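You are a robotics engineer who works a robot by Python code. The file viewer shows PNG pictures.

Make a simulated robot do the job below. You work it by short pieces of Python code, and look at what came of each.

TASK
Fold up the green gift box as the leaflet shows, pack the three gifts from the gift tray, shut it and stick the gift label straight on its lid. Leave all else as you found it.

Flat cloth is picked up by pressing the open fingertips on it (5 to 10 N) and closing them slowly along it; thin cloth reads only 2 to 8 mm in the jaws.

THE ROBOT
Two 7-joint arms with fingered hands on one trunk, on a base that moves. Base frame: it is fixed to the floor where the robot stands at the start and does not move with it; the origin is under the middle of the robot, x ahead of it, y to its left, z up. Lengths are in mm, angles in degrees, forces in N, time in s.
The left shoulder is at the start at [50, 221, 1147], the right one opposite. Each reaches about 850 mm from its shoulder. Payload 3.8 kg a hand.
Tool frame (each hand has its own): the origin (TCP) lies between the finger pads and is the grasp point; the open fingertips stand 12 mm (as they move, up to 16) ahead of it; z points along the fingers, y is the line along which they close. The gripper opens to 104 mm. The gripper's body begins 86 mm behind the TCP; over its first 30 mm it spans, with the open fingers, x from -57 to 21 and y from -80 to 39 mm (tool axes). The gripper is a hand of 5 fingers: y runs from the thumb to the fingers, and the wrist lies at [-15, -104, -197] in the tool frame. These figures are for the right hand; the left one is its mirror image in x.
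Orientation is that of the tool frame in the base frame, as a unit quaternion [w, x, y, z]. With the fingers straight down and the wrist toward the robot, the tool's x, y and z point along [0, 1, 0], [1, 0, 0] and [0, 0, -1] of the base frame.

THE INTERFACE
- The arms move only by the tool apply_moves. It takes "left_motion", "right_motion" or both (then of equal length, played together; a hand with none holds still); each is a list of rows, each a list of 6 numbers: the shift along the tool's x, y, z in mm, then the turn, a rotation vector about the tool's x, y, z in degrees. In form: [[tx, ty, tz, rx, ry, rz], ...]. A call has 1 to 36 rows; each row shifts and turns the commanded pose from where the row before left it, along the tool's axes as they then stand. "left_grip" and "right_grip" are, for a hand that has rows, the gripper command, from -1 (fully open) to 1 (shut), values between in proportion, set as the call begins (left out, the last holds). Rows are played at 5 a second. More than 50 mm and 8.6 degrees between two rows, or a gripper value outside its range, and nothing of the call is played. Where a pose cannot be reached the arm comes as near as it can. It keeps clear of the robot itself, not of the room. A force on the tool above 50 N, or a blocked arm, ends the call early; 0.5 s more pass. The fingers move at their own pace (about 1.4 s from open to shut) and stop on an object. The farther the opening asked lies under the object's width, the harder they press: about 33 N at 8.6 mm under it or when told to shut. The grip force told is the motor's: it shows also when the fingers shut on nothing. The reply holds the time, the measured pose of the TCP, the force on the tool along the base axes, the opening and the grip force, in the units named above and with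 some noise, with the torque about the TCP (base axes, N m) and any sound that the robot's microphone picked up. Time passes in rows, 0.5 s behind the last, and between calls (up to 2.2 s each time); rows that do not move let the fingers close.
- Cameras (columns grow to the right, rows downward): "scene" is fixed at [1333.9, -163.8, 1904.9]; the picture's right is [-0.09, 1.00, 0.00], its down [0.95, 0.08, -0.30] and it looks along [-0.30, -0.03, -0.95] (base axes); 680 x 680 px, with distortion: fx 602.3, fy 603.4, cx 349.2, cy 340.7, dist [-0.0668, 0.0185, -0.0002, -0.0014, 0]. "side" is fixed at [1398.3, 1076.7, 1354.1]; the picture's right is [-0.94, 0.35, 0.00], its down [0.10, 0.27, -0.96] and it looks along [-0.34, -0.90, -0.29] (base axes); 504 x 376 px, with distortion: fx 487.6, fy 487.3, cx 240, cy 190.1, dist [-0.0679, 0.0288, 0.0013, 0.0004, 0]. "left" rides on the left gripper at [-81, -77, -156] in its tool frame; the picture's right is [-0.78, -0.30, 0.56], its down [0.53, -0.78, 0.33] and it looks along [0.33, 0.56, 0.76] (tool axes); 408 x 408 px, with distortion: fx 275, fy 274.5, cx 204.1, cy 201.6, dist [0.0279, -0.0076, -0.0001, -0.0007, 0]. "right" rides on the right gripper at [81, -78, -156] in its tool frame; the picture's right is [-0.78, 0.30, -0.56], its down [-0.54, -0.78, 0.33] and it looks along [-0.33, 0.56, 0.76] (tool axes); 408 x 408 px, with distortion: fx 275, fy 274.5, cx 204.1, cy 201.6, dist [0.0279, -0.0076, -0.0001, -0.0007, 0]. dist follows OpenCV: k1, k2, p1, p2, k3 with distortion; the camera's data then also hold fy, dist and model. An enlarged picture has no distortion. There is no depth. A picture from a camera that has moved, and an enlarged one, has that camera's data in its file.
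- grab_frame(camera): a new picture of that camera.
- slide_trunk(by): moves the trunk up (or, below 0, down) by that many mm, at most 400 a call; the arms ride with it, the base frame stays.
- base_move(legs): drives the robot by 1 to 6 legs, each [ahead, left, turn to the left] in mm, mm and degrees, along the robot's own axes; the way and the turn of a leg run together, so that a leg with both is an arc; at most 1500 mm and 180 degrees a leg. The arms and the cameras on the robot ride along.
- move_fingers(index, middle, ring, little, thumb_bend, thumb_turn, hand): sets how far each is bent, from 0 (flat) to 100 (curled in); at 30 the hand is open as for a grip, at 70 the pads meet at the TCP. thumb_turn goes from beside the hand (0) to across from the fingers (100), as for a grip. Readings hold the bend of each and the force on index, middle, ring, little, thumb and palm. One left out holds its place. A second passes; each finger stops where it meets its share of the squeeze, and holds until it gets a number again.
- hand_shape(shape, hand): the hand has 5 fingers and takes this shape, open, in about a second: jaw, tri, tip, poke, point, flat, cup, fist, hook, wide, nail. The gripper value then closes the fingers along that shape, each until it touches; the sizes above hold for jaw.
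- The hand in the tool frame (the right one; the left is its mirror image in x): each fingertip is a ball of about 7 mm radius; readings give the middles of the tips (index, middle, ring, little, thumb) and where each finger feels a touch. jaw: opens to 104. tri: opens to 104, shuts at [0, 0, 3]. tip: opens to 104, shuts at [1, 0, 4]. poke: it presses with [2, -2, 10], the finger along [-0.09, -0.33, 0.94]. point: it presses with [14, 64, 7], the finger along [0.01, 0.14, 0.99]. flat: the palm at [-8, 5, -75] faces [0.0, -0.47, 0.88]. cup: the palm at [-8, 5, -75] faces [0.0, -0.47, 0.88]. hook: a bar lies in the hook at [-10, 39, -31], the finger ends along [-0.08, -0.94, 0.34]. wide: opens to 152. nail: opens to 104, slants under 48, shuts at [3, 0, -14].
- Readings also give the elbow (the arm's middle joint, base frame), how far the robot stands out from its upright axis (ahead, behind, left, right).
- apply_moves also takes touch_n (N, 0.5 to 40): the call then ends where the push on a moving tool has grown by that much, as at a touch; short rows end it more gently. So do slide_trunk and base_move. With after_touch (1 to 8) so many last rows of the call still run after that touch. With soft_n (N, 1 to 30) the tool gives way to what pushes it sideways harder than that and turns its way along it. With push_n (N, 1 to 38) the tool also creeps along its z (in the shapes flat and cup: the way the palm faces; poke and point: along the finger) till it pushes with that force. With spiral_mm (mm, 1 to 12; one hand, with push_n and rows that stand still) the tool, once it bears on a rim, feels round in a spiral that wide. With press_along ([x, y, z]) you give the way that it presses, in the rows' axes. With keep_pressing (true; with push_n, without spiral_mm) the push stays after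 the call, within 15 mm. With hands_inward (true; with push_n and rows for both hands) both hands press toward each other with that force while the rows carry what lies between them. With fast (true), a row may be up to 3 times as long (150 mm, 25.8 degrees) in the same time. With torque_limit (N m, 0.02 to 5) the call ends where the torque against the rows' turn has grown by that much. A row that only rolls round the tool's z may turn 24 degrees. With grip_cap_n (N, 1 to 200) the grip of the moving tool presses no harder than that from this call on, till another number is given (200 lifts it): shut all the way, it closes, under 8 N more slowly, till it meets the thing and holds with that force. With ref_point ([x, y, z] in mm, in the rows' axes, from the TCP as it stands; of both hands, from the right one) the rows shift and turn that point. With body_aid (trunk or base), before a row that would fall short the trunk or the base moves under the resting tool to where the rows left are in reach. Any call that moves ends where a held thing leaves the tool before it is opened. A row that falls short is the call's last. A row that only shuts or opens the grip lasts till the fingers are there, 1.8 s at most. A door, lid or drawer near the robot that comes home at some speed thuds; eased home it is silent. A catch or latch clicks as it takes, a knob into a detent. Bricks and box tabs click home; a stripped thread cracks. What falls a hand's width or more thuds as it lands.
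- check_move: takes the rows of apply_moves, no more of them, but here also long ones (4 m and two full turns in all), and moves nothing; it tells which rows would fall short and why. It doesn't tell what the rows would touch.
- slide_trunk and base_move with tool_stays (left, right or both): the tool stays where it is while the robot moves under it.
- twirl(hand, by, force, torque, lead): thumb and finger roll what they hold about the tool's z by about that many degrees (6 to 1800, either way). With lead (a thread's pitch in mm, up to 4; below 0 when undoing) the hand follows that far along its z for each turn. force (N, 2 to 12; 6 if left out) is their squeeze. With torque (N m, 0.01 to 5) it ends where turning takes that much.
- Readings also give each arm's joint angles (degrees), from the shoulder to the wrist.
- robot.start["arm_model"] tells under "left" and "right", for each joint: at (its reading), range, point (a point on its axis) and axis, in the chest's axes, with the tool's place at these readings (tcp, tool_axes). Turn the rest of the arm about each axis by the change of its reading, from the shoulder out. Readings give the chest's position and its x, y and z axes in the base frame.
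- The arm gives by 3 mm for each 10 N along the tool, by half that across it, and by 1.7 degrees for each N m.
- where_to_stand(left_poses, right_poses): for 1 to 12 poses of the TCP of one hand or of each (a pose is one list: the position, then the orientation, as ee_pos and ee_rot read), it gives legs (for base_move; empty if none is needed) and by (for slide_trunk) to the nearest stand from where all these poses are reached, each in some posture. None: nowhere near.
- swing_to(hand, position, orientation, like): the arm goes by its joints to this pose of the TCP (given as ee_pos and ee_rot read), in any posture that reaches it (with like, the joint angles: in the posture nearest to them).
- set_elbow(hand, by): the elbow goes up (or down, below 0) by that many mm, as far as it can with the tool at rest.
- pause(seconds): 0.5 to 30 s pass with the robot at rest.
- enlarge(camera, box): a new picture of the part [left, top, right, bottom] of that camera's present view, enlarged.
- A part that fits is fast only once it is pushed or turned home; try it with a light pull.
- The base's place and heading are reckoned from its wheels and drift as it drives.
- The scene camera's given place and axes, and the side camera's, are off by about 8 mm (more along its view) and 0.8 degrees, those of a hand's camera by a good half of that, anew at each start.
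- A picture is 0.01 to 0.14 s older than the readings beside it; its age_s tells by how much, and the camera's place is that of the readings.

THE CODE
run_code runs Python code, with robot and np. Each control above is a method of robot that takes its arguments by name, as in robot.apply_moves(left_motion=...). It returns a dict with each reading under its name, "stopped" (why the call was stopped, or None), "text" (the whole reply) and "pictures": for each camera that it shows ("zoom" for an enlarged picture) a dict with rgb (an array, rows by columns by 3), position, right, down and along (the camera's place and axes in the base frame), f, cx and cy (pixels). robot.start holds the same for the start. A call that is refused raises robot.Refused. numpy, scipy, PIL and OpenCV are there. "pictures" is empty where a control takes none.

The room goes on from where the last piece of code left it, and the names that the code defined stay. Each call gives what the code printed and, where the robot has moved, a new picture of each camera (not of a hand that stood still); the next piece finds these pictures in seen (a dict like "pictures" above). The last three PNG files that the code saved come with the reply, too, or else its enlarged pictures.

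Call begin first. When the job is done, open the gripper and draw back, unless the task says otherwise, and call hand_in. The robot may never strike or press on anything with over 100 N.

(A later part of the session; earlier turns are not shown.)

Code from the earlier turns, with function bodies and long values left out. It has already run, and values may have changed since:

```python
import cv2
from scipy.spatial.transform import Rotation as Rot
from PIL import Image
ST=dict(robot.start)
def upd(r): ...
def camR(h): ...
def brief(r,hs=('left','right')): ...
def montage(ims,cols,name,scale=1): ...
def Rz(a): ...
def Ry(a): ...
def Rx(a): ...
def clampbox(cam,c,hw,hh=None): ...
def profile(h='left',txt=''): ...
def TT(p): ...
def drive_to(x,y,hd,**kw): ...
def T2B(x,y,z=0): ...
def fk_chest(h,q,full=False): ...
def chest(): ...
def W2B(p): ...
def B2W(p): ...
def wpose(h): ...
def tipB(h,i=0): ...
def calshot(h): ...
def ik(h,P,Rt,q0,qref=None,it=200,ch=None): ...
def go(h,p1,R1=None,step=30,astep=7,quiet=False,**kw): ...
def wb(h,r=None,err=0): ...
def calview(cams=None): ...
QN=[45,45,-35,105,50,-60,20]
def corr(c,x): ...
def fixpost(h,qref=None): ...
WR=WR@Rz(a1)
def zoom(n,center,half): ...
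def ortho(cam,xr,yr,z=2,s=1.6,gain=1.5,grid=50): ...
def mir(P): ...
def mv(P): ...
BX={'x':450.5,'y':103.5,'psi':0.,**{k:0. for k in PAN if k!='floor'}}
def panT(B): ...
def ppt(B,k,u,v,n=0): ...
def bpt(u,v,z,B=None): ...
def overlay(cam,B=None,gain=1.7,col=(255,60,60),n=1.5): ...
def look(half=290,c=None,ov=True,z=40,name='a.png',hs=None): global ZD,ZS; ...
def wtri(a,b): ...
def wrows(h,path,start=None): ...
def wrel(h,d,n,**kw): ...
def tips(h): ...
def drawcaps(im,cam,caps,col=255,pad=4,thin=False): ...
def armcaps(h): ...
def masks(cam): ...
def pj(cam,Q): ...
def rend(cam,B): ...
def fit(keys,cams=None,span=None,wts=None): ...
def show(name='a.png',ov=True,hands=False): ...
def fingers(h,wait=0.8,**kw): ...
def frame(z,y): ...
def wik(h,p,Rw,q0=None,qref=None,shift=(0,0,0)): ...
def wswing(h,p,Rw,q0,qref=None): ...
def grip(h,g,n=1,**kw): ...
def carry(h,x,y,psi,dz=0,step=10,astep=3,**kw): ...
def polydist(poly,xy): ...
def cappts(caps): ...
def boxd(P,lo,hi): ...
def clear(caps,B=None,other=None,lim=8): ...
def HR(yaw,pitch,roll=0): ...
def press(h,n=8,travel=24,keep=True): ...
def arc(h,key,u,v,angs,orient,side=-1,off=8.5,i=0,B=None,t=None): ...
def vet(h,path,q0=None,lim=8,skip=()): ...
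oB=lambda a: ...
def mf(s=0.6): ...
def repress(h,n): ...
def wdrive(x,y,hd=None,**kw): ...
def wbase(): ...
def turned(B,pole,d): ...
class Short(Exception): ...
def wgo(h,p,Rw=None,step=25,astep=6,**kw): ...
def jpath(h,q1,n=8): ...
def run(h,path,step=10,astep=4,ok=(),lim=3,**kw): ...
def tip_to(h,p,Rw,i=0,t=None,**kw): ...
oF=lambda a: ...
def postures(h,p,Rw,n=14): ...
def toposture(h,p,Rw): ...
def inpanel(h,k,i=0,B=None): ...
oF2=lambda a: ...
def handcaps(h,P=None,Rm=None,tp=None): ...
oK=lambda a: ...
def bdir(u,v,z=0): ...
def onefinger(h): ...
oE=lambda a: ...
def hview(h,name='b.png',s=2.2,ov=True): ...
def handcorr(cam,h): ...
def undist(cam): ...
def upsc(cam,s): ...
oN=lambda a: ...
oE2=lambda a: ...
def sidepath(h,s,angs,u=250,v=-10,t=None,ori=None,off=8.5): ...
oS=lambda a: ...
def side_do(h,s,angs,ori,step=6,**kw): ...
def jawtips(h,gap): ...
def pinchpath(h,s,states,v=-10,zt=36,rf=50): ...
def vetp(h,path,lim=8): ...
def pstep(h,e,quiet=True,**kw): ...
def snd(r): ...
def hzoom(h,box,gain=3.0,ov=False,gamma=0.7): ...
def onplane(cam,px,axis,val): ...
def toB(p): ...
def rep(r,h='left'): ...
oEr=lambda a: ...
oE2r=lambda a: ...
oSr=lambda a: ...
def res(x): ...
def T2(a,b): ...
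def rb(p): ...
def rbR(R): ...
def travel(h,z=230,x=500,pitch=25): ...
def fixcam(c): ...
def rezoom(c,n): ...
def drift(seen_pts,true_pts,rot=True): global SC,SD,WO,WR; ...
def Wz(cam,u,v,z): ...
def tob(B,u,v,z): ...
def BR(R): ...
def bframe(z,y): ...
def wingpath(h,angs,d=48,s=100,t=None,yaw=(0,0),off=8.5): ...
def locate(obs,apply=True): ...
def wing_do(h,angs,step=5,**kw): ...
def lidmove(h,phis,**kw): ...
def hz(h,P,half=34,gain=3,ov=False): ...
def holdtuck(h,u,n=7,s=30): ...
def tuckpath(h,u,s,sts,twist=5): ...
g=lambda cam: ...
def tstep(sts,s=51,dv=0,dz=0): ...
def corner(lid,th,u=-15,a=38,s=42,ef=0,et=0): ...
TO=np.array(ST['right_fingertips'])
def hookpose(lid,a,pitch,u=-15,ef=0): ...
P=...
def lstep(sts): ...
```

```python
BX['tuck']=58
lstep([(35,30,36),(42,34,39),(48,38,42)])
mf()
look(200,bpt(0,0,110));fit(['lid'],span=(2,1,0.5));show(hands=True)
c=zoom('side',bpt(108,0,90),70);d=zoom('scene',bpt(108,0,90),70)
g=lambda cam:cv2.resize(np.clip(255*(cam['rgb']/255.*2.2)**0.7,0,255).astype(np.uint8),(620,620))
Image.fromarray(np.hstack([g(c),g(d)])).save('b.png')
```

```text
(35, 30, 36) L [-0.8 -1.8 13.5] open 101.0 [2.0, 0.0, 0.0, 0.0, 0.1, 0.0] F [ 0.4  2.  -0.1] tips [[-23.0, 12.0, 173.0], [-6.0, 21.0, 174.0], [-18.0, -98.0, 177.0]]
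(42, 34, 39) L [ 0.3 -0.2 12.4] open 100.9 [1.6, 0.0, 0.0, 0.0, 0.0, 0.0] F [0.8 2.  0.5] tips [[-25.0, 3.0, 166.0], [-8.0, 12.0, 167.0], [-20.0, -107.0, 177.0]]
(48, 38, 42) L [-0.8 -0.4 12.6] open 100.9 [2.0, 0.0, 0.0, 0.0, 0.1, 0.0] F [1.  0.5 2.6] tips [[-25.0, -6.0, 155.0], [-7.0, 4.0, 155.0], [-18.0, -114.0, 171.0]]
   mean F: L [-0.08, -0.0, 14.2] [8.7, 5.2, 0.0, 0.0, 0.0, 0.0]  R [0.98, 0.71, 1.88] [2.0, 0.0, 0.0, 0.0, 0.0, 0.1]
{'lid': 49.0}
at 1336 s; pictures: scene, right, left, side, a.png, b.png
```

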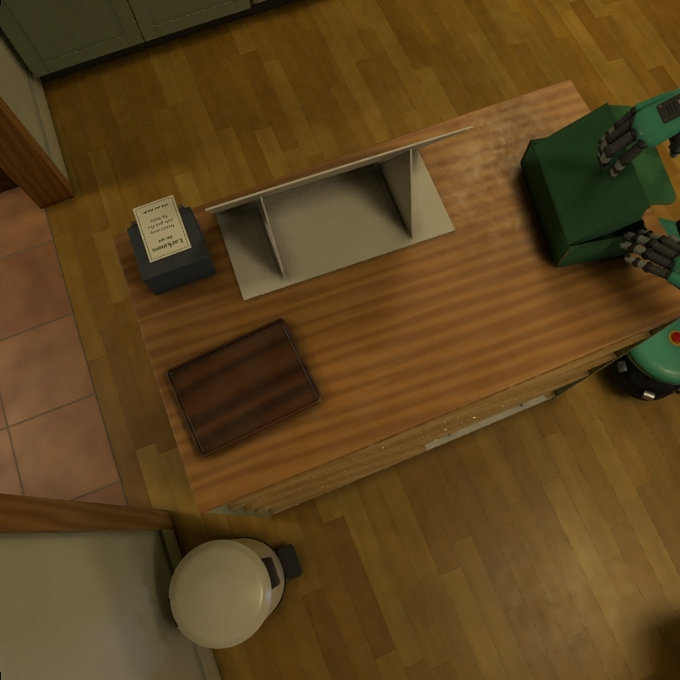

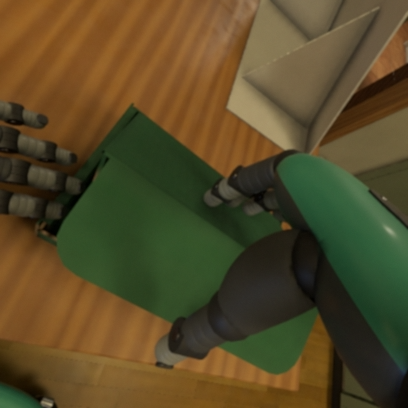

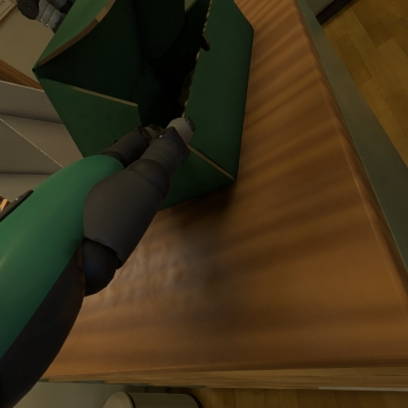

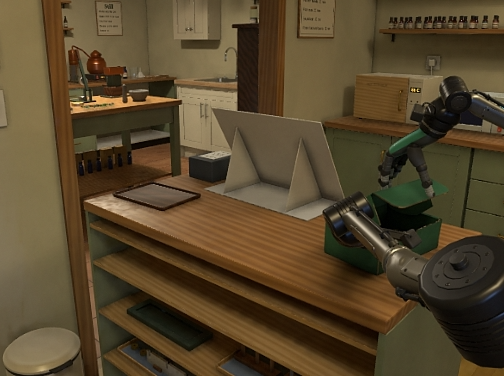

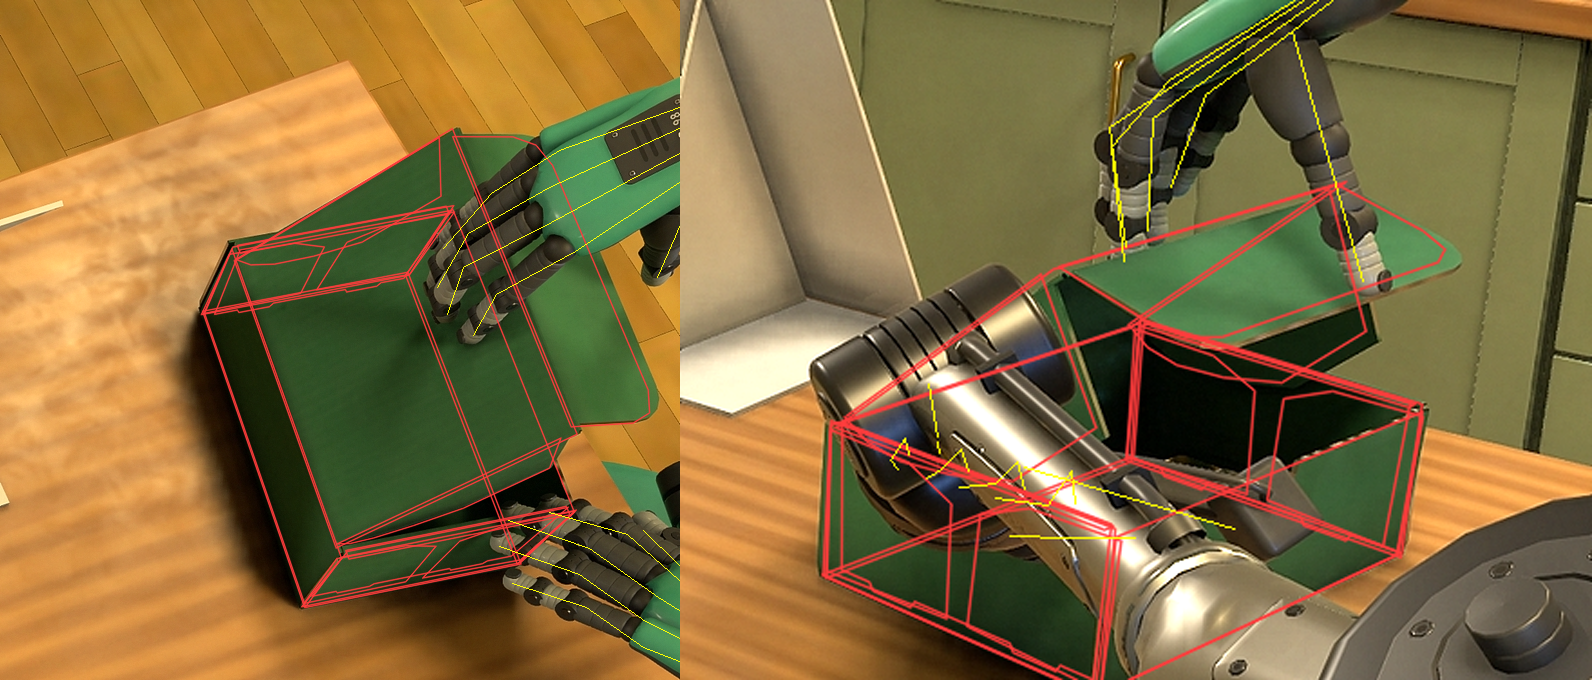

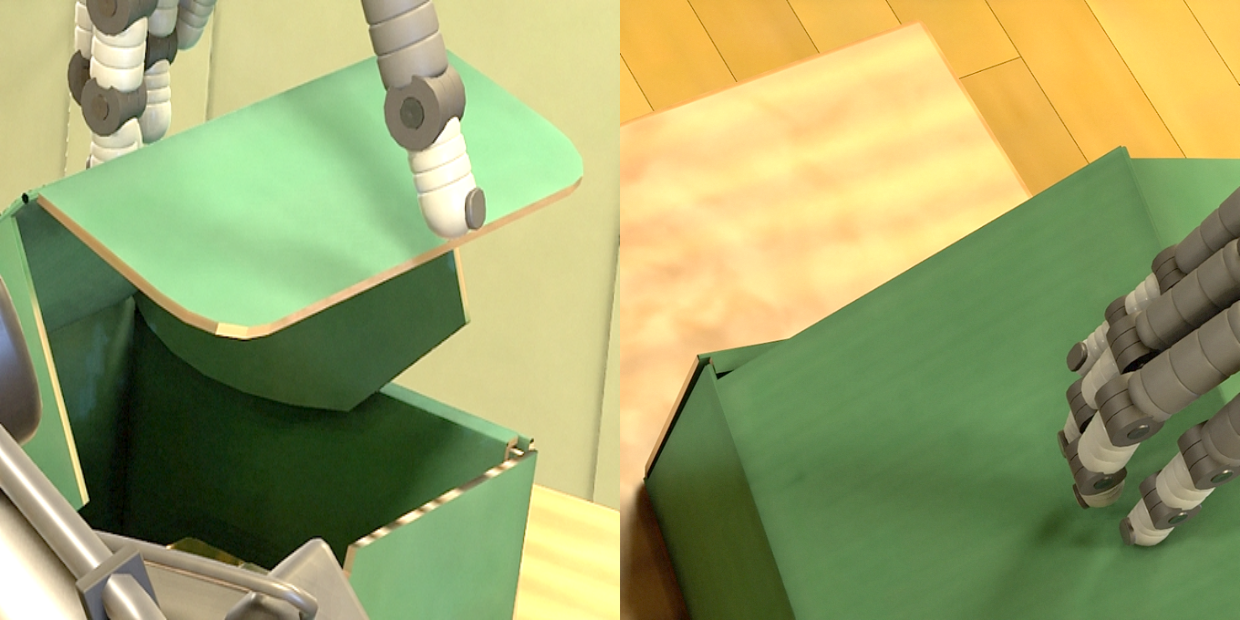

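```python
def cstep(sts,lim=12,**kw):
    for st in sts:
        p,Rw,Bb,gap=corner(*st[:2],**(st[2] if len(st)>2 else {}))
        r=run('right',[(p,Rw)],step=4,astep=2.5,ok='*',quiet=True,right_grip=float(np.clip(1-gap/52,-1,1)),**kw);BX.update(Bb)
        print(st,'gap %.0f'%gap,'L',np.round(Rz(-BX['psi'])@WR.T@np.array(r['left_ft_force']),1),'f',inpanel('right','lid',0),inpanel('right','lid',1),'t',inpanel('right','tuck',4),end=' ');rep(r,'right')
        if np.linalg.norm(r['right_ft_force'])>lim or r['stopped']: print('too much',r['stopped']);break
cstep([(50,58,dict(s=72,et=8)),(50,58,dict(s=58,et=7)),(50,58,dict(s=44,et=5)),(50,62,dict(s=44))])
mf()
look(200,bpt(0,0,110));show(hands=True)
```

```text
(50, 58, {'s': 72, 'et': 8}) gap 94 L [-0.3  0.  14.4] f [-18.6 253.3  -7.7] [ -1.4 254.4  -7.3] t [-12.6 366.9 -16.1] open 94.7 [0.2, 1.1, 0.0, 0.0, 0.1, 0.1] F [-0.2  0.6  1.8] tips [[-19.0, 4.0, 151.0], [-1.0, 3.0, 152.0], [-13.0, -106.0, 167.0]]
(50, 58, {'s': 58, 'et': 7}) gap 81 L [ 0.4  0.1 14. ] f [-21.  251.9  -4.5] [ -7.  251.1  -7.8] t [-17.4 346.8 -11.4] open 87.5 [1.6, 0.1, 0.0, 0.0, 0.0, 0.0] F [0.2 1.2 0.4] tips [[-21.0, 3.0, 148.0], [-7.0, 6.0, 150.0], [-17.0, -86.0, 168.0]]
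(50, 58, {'s': 44, 'et': 5}) gap 68 L [-0.4 -0.4 14.2] f [-20.6 251.8  -7.4] [ -4.3 249.5 -10.7] t [-15.9 336.5 -12.6] open 83.9 [1.5, 0.1, 0.1, 0.0, 0.0, 0.0] F [0.8 1.1 1.3] tips [[-21.0, 5.0, 150.0], [-4.0, 9.0, 151.0], [-16.0, -76.0, 172.0]]
(50, 62, {'s': 44}) gap 65 L [ 0.3  0.6 14.5] f [-21.5 255.1  -5. ] [ -4.4 255.8  -5.7] t [-14.8 330.7  -3.8] open 56.5 [0.2, 1.2, 0.0, 0.0, 1.4, 0.0] F [1.4 0.7 1.5] tips [[-21.0, 1.0, 150.0], [-4.0, 1.0, 151.0], [-15.0, -67.0, 163.0]]
   mean F: L [0.3, -0.11, 14.31] [9.6, 4.2, 0.0, 0.0, 0.1, 0.1]  R [0.2, 0.15, 1.39] [0.3, 1.3, 0.0, 0.0, 0.8, 0.0]
at 1341 s; pictures: scene, right, left, side, a.png
```

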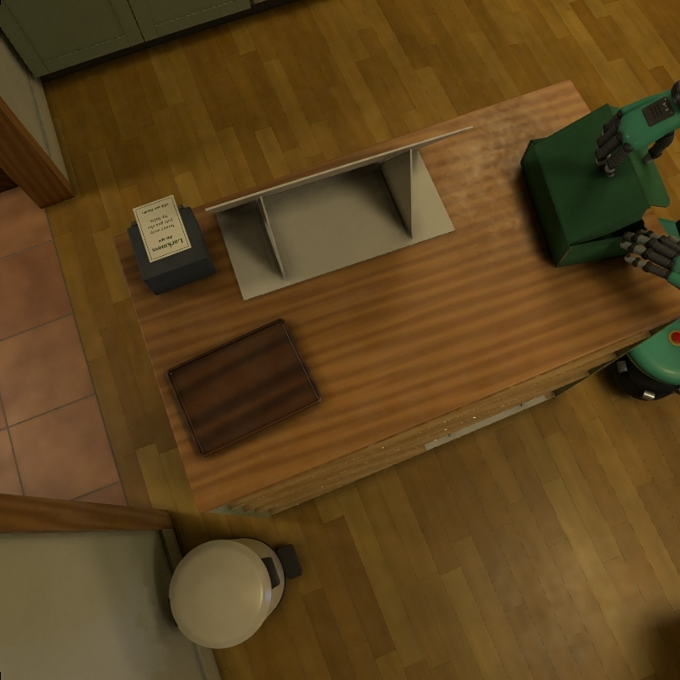

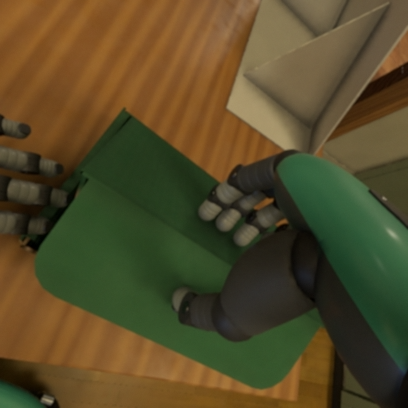

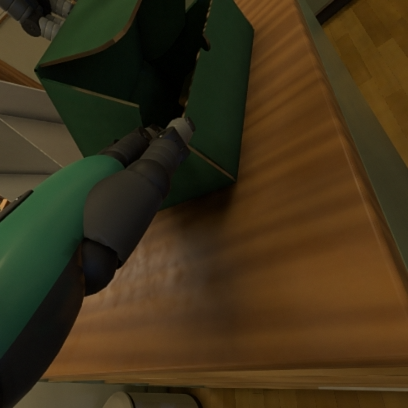

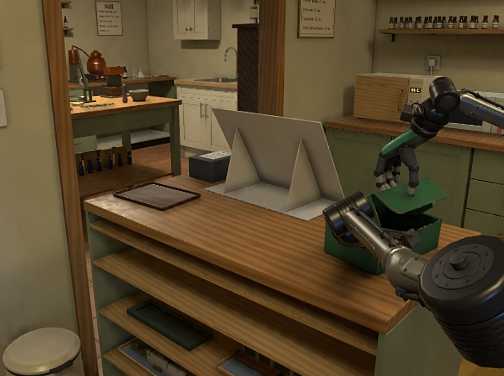

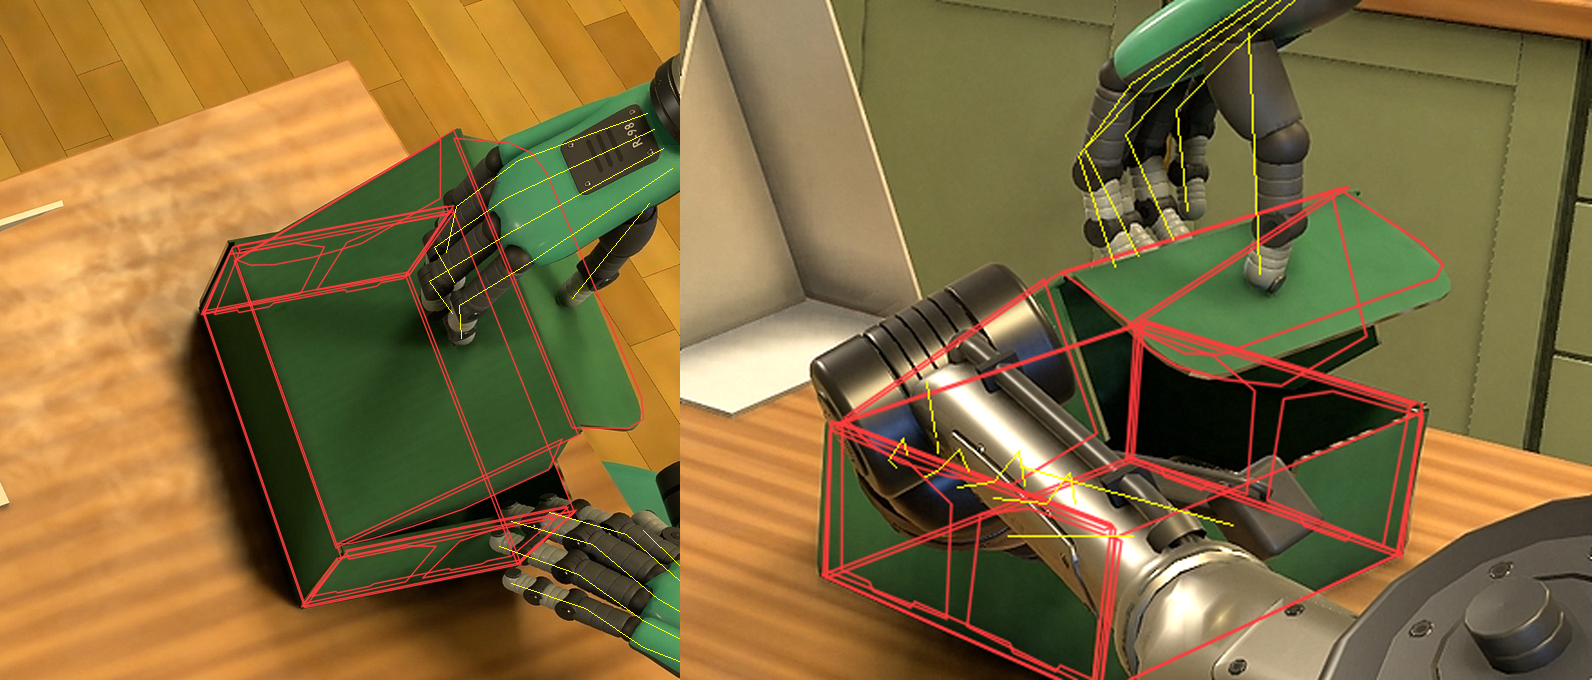

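```python
from scipy.optimize import brentq
def corner2(lid,th,u=-15,a=39,off=6.5):
    T=np.array(ST['right_fingertips']);tf=(T[0]+T[1])/2;tt=T[4];d=(tf-tt)[1:];D=np.linalg.norm(d)
    Bb=dict(BX,lid=lid,tuck=th);Pf=ppt(Bb,'lid',u,293-a,-off)
    s=brentq(lambda s:np.linalg.norm(Pf-ppt(Bb,'tuck',u,293+s,-off))-D,5,90)
    Pt=ppt(Bb,'tuck',u,293+s,-off);y=(Pf-Pt)/D;x=bdir(-1,0);z=np.cross(x,y)
    Rw=np.c_[x,y,z]@Rx(-np.degrees(np.arctan2(d[1],d[0])))
    return Pt-Rw@tt,Rw,Bb,s
def cstep2(sts,lim=12,**kw):
    for st in sts:
        p,Rw,Bb,s=corner2(*st[:2],**(st[2] if len(st)>2 else {}))
        r=run('right',[(p,Rw)],step=3,astep=2.5,ok='*',quiet=True,**kw);BX.update(Bb)
        print(st,'s %.0f'%s,'L',np.round(Rz(-BX['psi'])@WR.T@np.array(r['left_ft_force']),1),'f',inpanel('right','lid',0),inpanel('right','lid',1),'t',inpanel('right','tuck',4),end=' ');rep(r,'right')
        if np.linalg.norm(r['right_ft_force'])>lim or r['stopped']: print('too much',r['stopped']);break
def sidelook():
    a,ca=hz('left',bpt(-70,-70,95),half=75,ov=True);b,cb=hz('left',bpt(-70,-70,95),half=75)
    Image.fromarray(np.hstack([cv2.resize(a,(700,700)),cv2.resize(b,(700,700))])).save('b.png')
cstep2([(51,72),(52,82),(53,90),(54,96)])
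mf()
look(200,bpt(0,0,110));show(hands=True);sidelook()
```

```text
right W [114.1  20.8 159.5] F [ 1.3 -0.1  0.6] ff [0.4, 0.3, 0.1, 0.0, 0.1, 0.0] q [58, 13, -54, 85, 30, -91, 47] STOP stopped in row 2 (right hand): the held thing left the tool; the commanded pose is now the measured one 
(51, 72) s 34 L [ 0.2 -0.6 14.6] f [-19.7 253.2  -9.2] [ -2.3 252.  -10.1] t [-14.2 336.6 -16.8] open 69.1 [0.4, 0.3, 0.1, 0.0, 0.1, 0.0] F [-0.1  1.3  0.6] tips [[-20.0, 4.0, 151.0], [-2.0, 5.0, 151.0], [-14.0, -78.0, 162.0]]
too much stopped in row 2 (right hand): the held thing left the tool; the commanded pose is now the measured one
   mean F: L [0.15, -0.32, 14.24] [9.2, 5.0, 0.1, 0.0, 0.0, 0.0]  R [-0.03, -0.51, 1.15] [0.4, 0.8, 0.1, 0.2, 1.2, 0.0]
at 1343 s; pictures: scene, right, side, a.png, b.png
```

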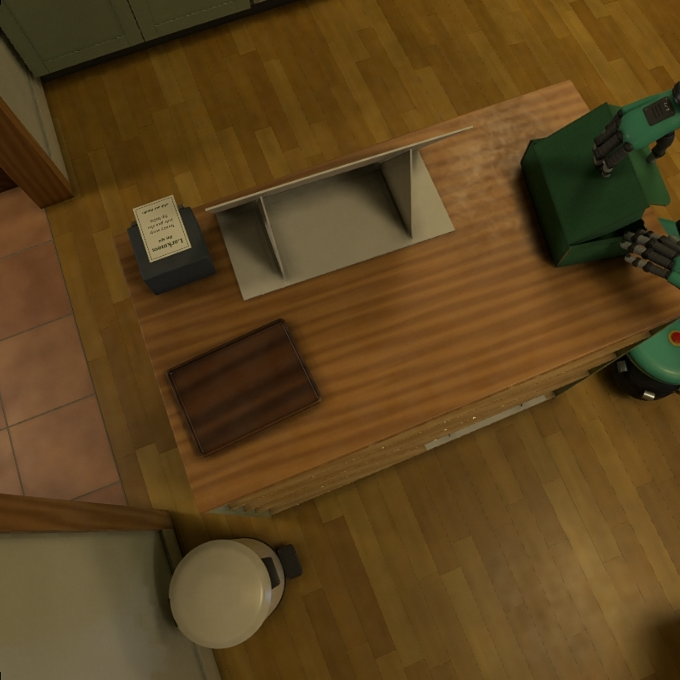

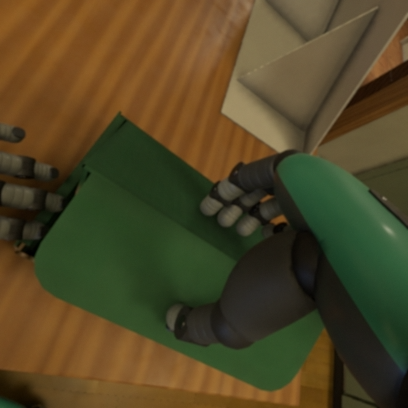

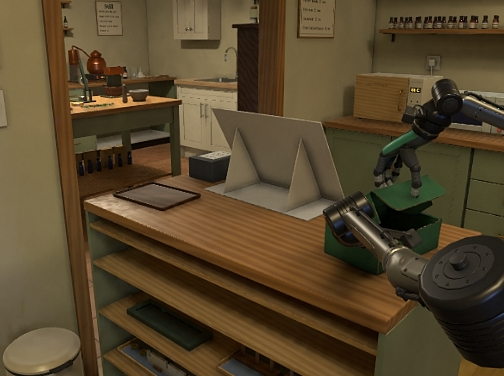

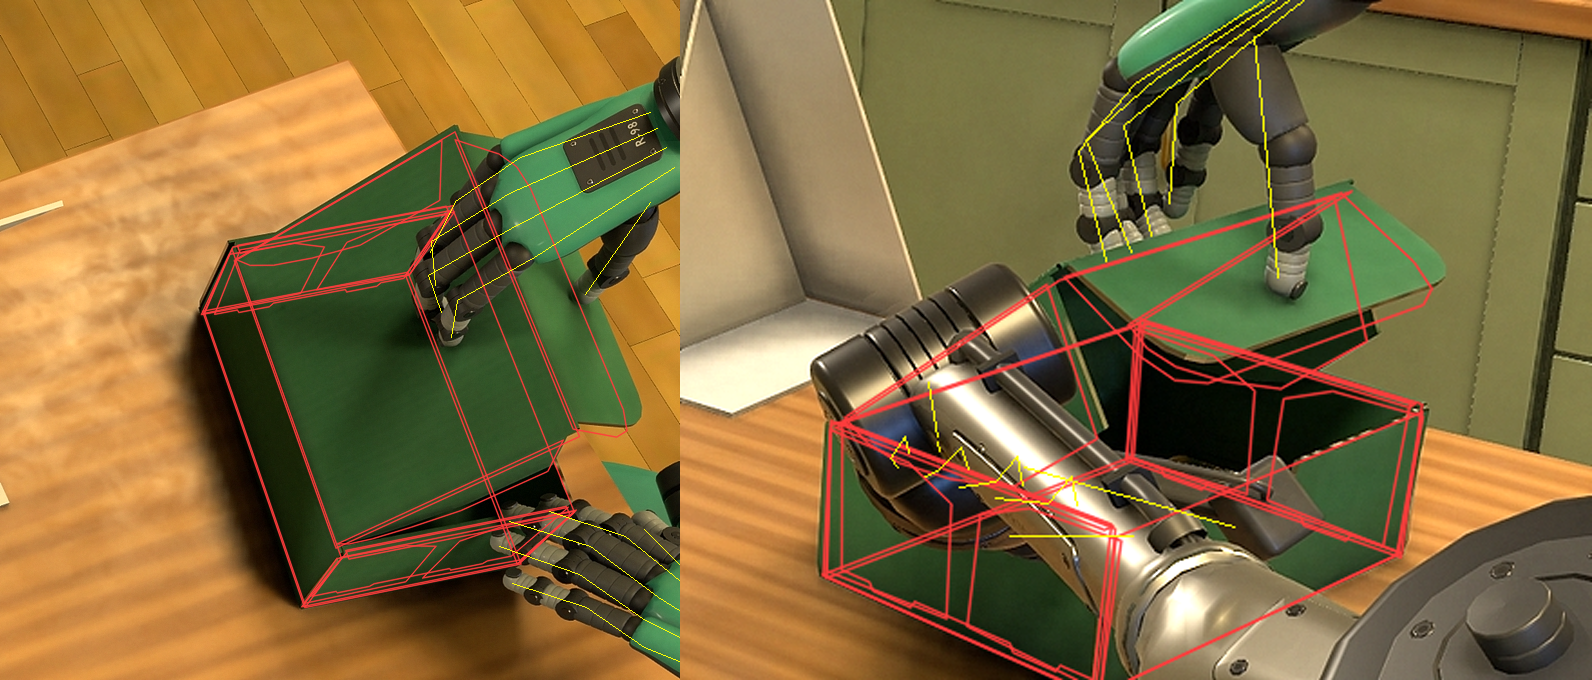

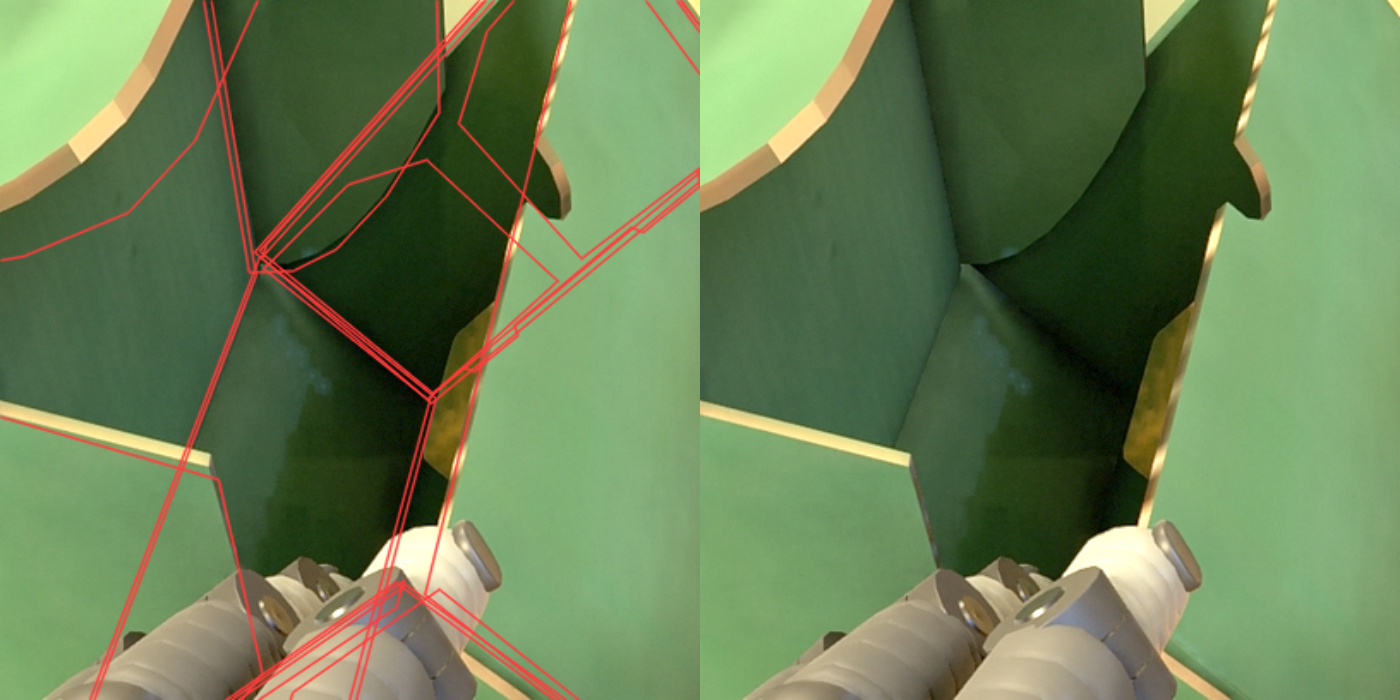

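```python
print(ST['right_bend'],ST['right_fingertips'])
r=fingers('right',index=48,middle=48,ring=44,little=40,thumb_bend=48)
print(r['right_bend'],r['right_fingertips'],r['right_opening'],r['right_finger forces']);print(r['text'][:600])
print('f',inpanel('right','lid',0),inpanel('right','lid',1),'t',inpanel('right','tuck',4))
```

```text
[45.0, 45.0, 45.0, 45.0, 45.0, 99.0] [[6.0, 39.9, 4.5], [-11.6, 40.1, 3.8], [-26.9, 40.2, -0.7], [-42.1, 41.3, -12.7], [0.1, -40.5, 2.9]]
[48.0, 49.0, 44.0, 41.0, 50.0, 100.0] [[4.8, 34.5, 4.3], [-10.6, 34.6, 2.5], [-27.1, 40.7, -0.2], [-41.8, 46.0, -13.7], [0.6, -31.9, 2.7]] 52.8 [0.1, 0.4, 0.0, 0.0, 1.1, 0.0]
time: 1344.8
left_ee_pos: [885.6, 356.3, 917.7]
left_ee_rot: [0.127, 0.912, -0.39, 0.023]
left_ft_force: [1.5, -0.1, 14.1]
left_mean force: [0.21, 0.13, 13.46]
left_still pressing with: 14
left_wrist_torque: [-0.85, 1.01, -0.03]
left_opening: 96.0
left_finger_force: 0.0
left_shape: flat
left_bend: [0.0, 0.0, 0.0, 0.0, 70.0, 0.0]
left_finger forces: [8.8, 5.0, 0.1, 0.1, 0.0, 0.1]
left_fingertips: [[-12.2, 95.7, -24.9], [11.2, 106.9, -19.5], [33.3, 98.1, -24.1], [54.8, 78.0, -37.7], [-40.1, 55.9, -47.3]]
left_touch: [[-12.2, 96.3, -20.9], [10.3, 105.5, -14.9], -, -, -]
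left_joint angles: [23.9, 
f [-18.6 256.6  -6.4] [ -3.2 257.6  -7.9] t [-14.8 327.   -9.5]
at 1345 s; pictures: scene, right, left, side
```

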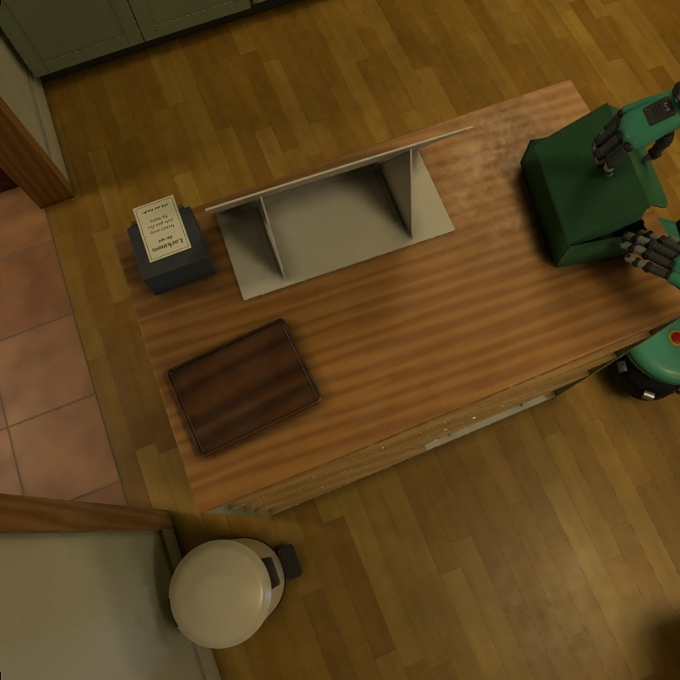

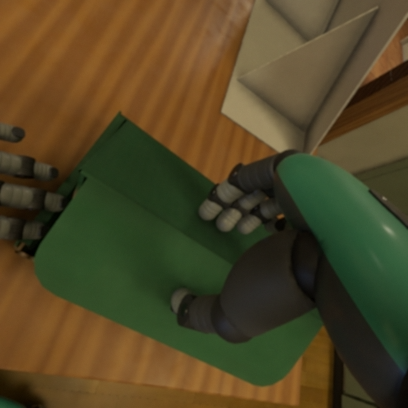

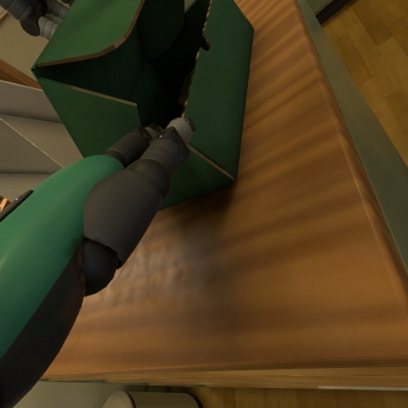

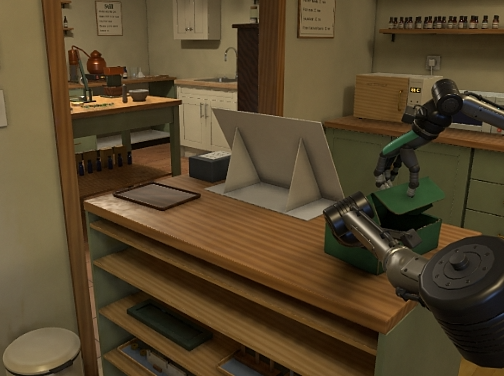

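```python
A=dict(a=36)
cstep2([(51,74,A),(52,82,A),(53,90,A),(54,96,A)])
mf()
look(200,bpt(0,0,110));show(hands=True);sidelook()
```

```text
right W [114.2  20.5 159.7] F [ 0.8 -0.2  1.8] ff [0.1, 1.1, 0.0, 0.1, 1.1, 0.1] q [58, 13, -53, 85, 30, -90, 47] STOP stopped in row 2 (right hand): the held thing left the tool; the commanded pose is now the measured one 
(51, 74, {'a': 36}) s 37 L [ 0.2  0.3 13.5] f [-18.5 256.5  -7. ] [ -3.1 257.4  -8.4] t [-13.8 331.4 -15.1] open 60.0 [0.1, 1.1, 0.0, 0.1, 1.1, 0.1] F [0.1 0.8 1.8] tips [[-19.0, -0.0, 151.0], [-3.0, 0.0, 153.0], [-14.0, -73.0, 162.0]]
too much stopped in row 2 (right hand): the held thing left the tool; the commanded pose is now the measured one
   mean F: L [0.17, -0.29, 14.39] [8.8, 5.5, 0.0, 0.1, 0.0, 0.0]  R [-0.92, 0.07, 1.58] [0.2, 0.2, 0.0, 0.0, 0.5, 0.1]
at 1347 s; pictures: scene, right, side, a.png, b.png
```

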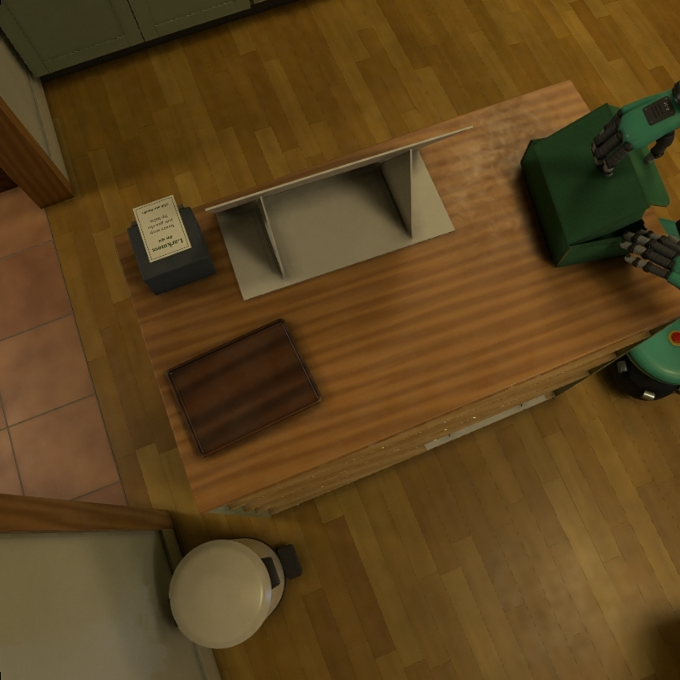

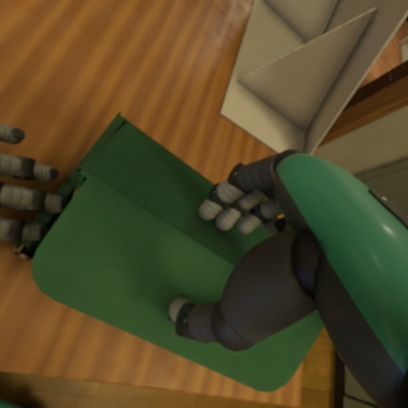

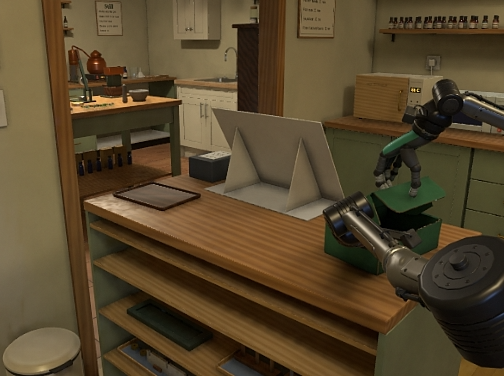

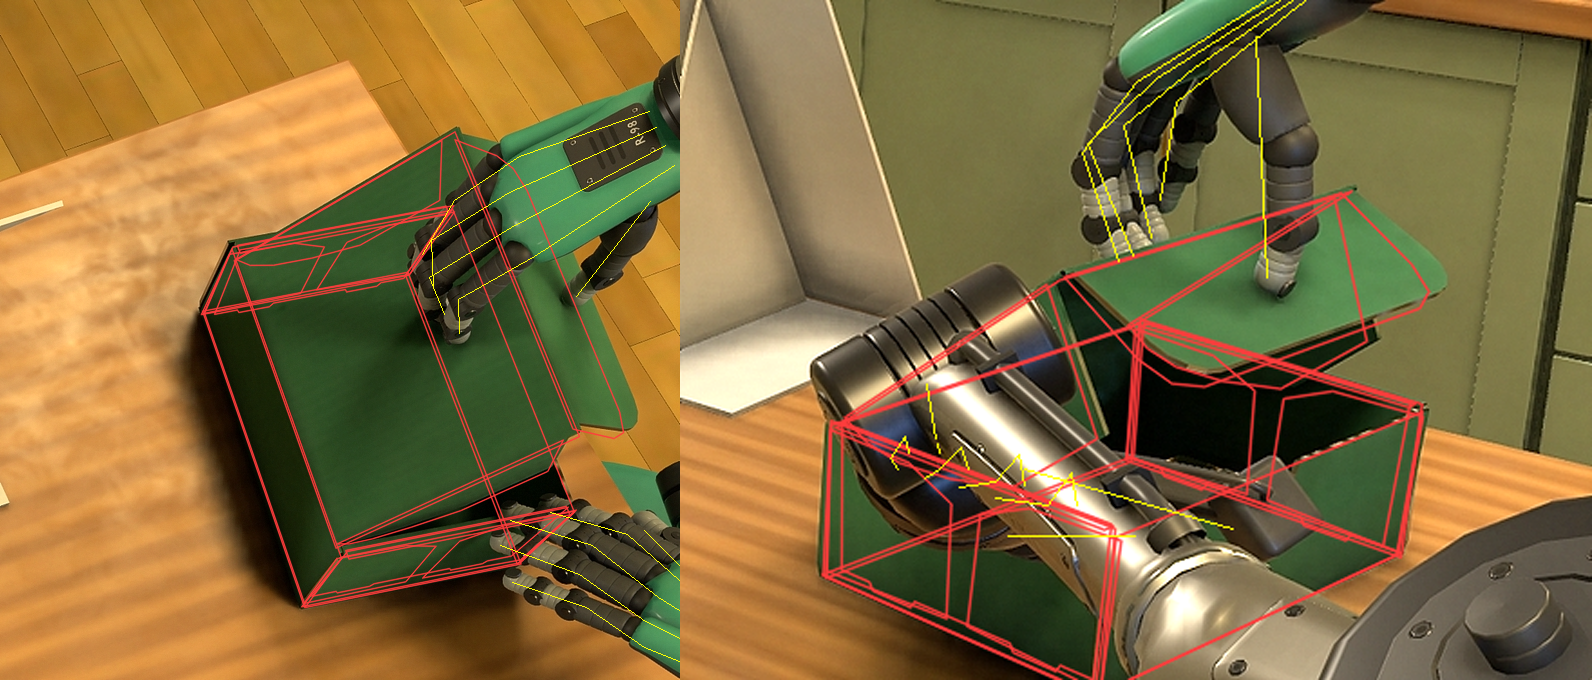

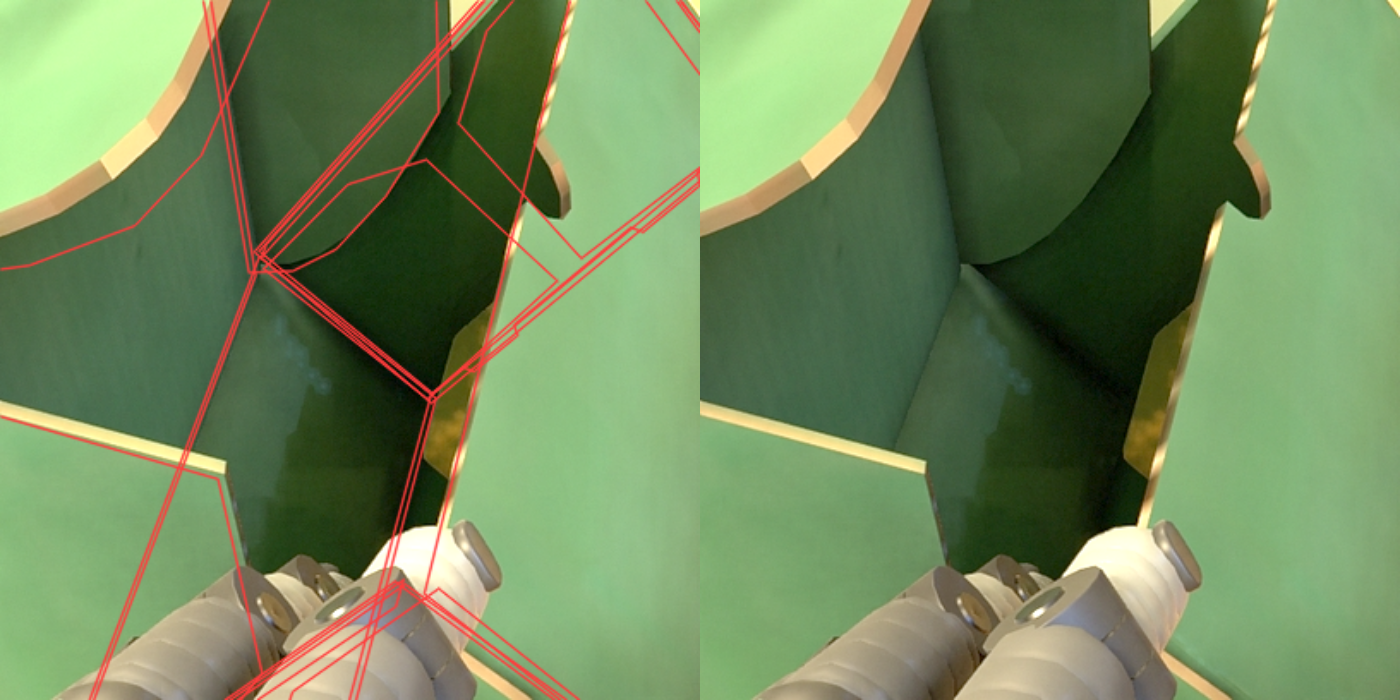

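```python
for k in range(4):
    r=upd(robot.pause(seconds=0.5));print(r['right_bend'],r['right_fingertips'][0],r['right_fingertips'][4],r['right_opening'],r['right_finger forces'],r['right_finger_force'],r.get('right_shape'))
```

```text
[48.0, 49.0, 44.0, 41.0, 45.0, 100.0] [4.8, 34.5, 4.3] [0.5, -41.1, 2.9] 61.2 [0.1, 1.1, 0.0, 0.0, 1.1, 0.0] 1.3 fingers
[48.0, 47.0, 44.0, 41.0, 50.0, 100.0] [4.8, 34.5, 4.3] [0.4, -32.3, 2.4] 51.4 [0.1, 0.1, 0.0, 0.0, 1.5, 0.0] 0.5 fingers
[48.0, 47.0, 44.0, 41.0, 43.0, 100.0] [4.8, 34.5, 4.3] [-1.1, -43.9, 1.8] 64.6 [0.3, 0.7, 0.0, 0.0, 0.1, 0.1] 0.7 fingers
[48.0, 49.0, 44.0, 41.0, 51.0, 99.0] [4.8, 34.5, 4.3] [1.0, -31.1, 3.2] 52.3 [0.1, 1.1, 0.0, 0.1, 2.1, 0.0] 1.6 fingers
at 1349 s; pictures: scene, right, left, side
```

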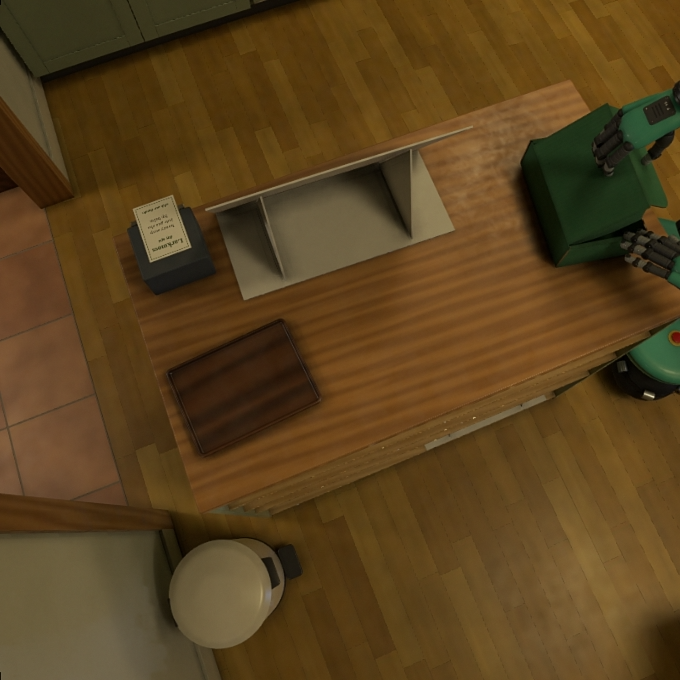

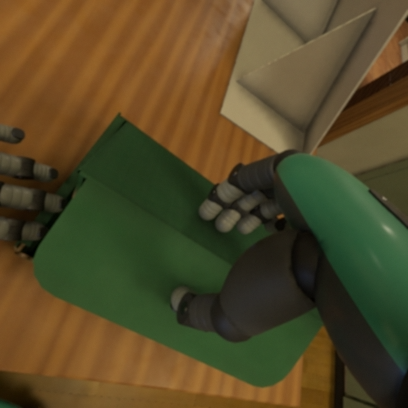

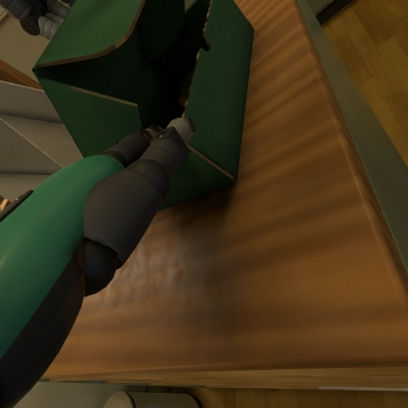

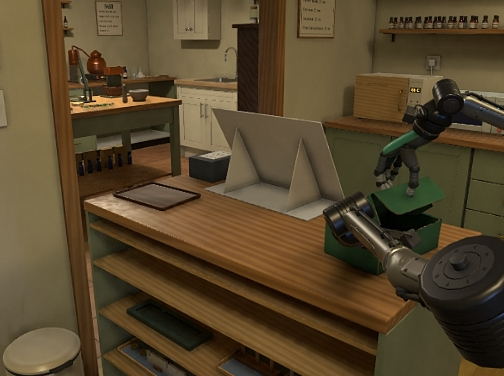

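```python
def goto(p,Rw,h='right',tries=6,**kw):
    for k in range(tries):
        r=run(h,[(p,Rw)],ok='*',quiet=True,**kw)
        if not (r['stopped'] and 'left the tool' in r['stopped']): break
    return r
r=fingers('right',thumb_bend=34)
p,Rm=wpose('right');t=tips('right');c=(t[0]+t[1])/2;M=Rot.from_rotvec(bdir(1,0)*np.radians(-13)).as_matrix()
print(toB(M@(t[4]-c)+c),toB(t[4]))
r=goto(M@(p-c)+c,M@Rm,step=4,astep=3)
r=fingers('right',thumb_bend=47,index=47,middle=47)
for k in range(4):
    r=upd(robot.pause(seconds=0.5));print(r['right_bend'],r['right_fingertips'][0],r['right_fingertips'][1],r['right_fingertips'][4],r['right_opening'],r['right_finger forces'])
print('f',inpanel('right','lid',0),inpanel('right','lid',1),'t',inpanel('right','tuck',4))
```

```text
[-13.7 -81.6 183.2] [-13.7 -86.5 163.9]
[47.0, 45.0, 44.0, 41.0, 48.0, 100.0] [5.4, 37.4, 3.8] [-11.3, 39.0, 4.9] [0.1, -38.1, 2.9] 60.6 [0.2, 1.4, 0.1, 0.0, 0.0, 0.1]
[48.0, 51.0, 44.0, 41.0, 48.0, 100.0] [5.7, 36.5, 4.0] [-11.0, 32.7, 5.1] [0.1, -38.1, 2.9] 59.8 [0.0, 0.9, 0.1, 0.1, 0.1, 0.0]
[46.0, 44.0, 44.0, 41.0, 48.0, 100.0] [6.7, 38.6, 4.2] [-10.8, 38.8, 5.8] [0.1, -38.1, 2.9] 60.8 [0.0, 1.4, 0.1, 0.0, 0.1, 0.0]
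[47.0, 54.0, 44.0, 41.0, 48.0, 100.0] [6.1, 37.3, 3.6] [-8.6, 27.7, 4.5] [0.1, -38.1, 2.9] 60.3 [0.1, 1.0, 0.0, 0.1, 0.0, 0.0]
f [-20.5 252.9  -9.2] [ -5.8 261.5  -4.7] t [-14.5 318.5 -24.2]
at 1358 s; pictures: scene, right, left, side
```

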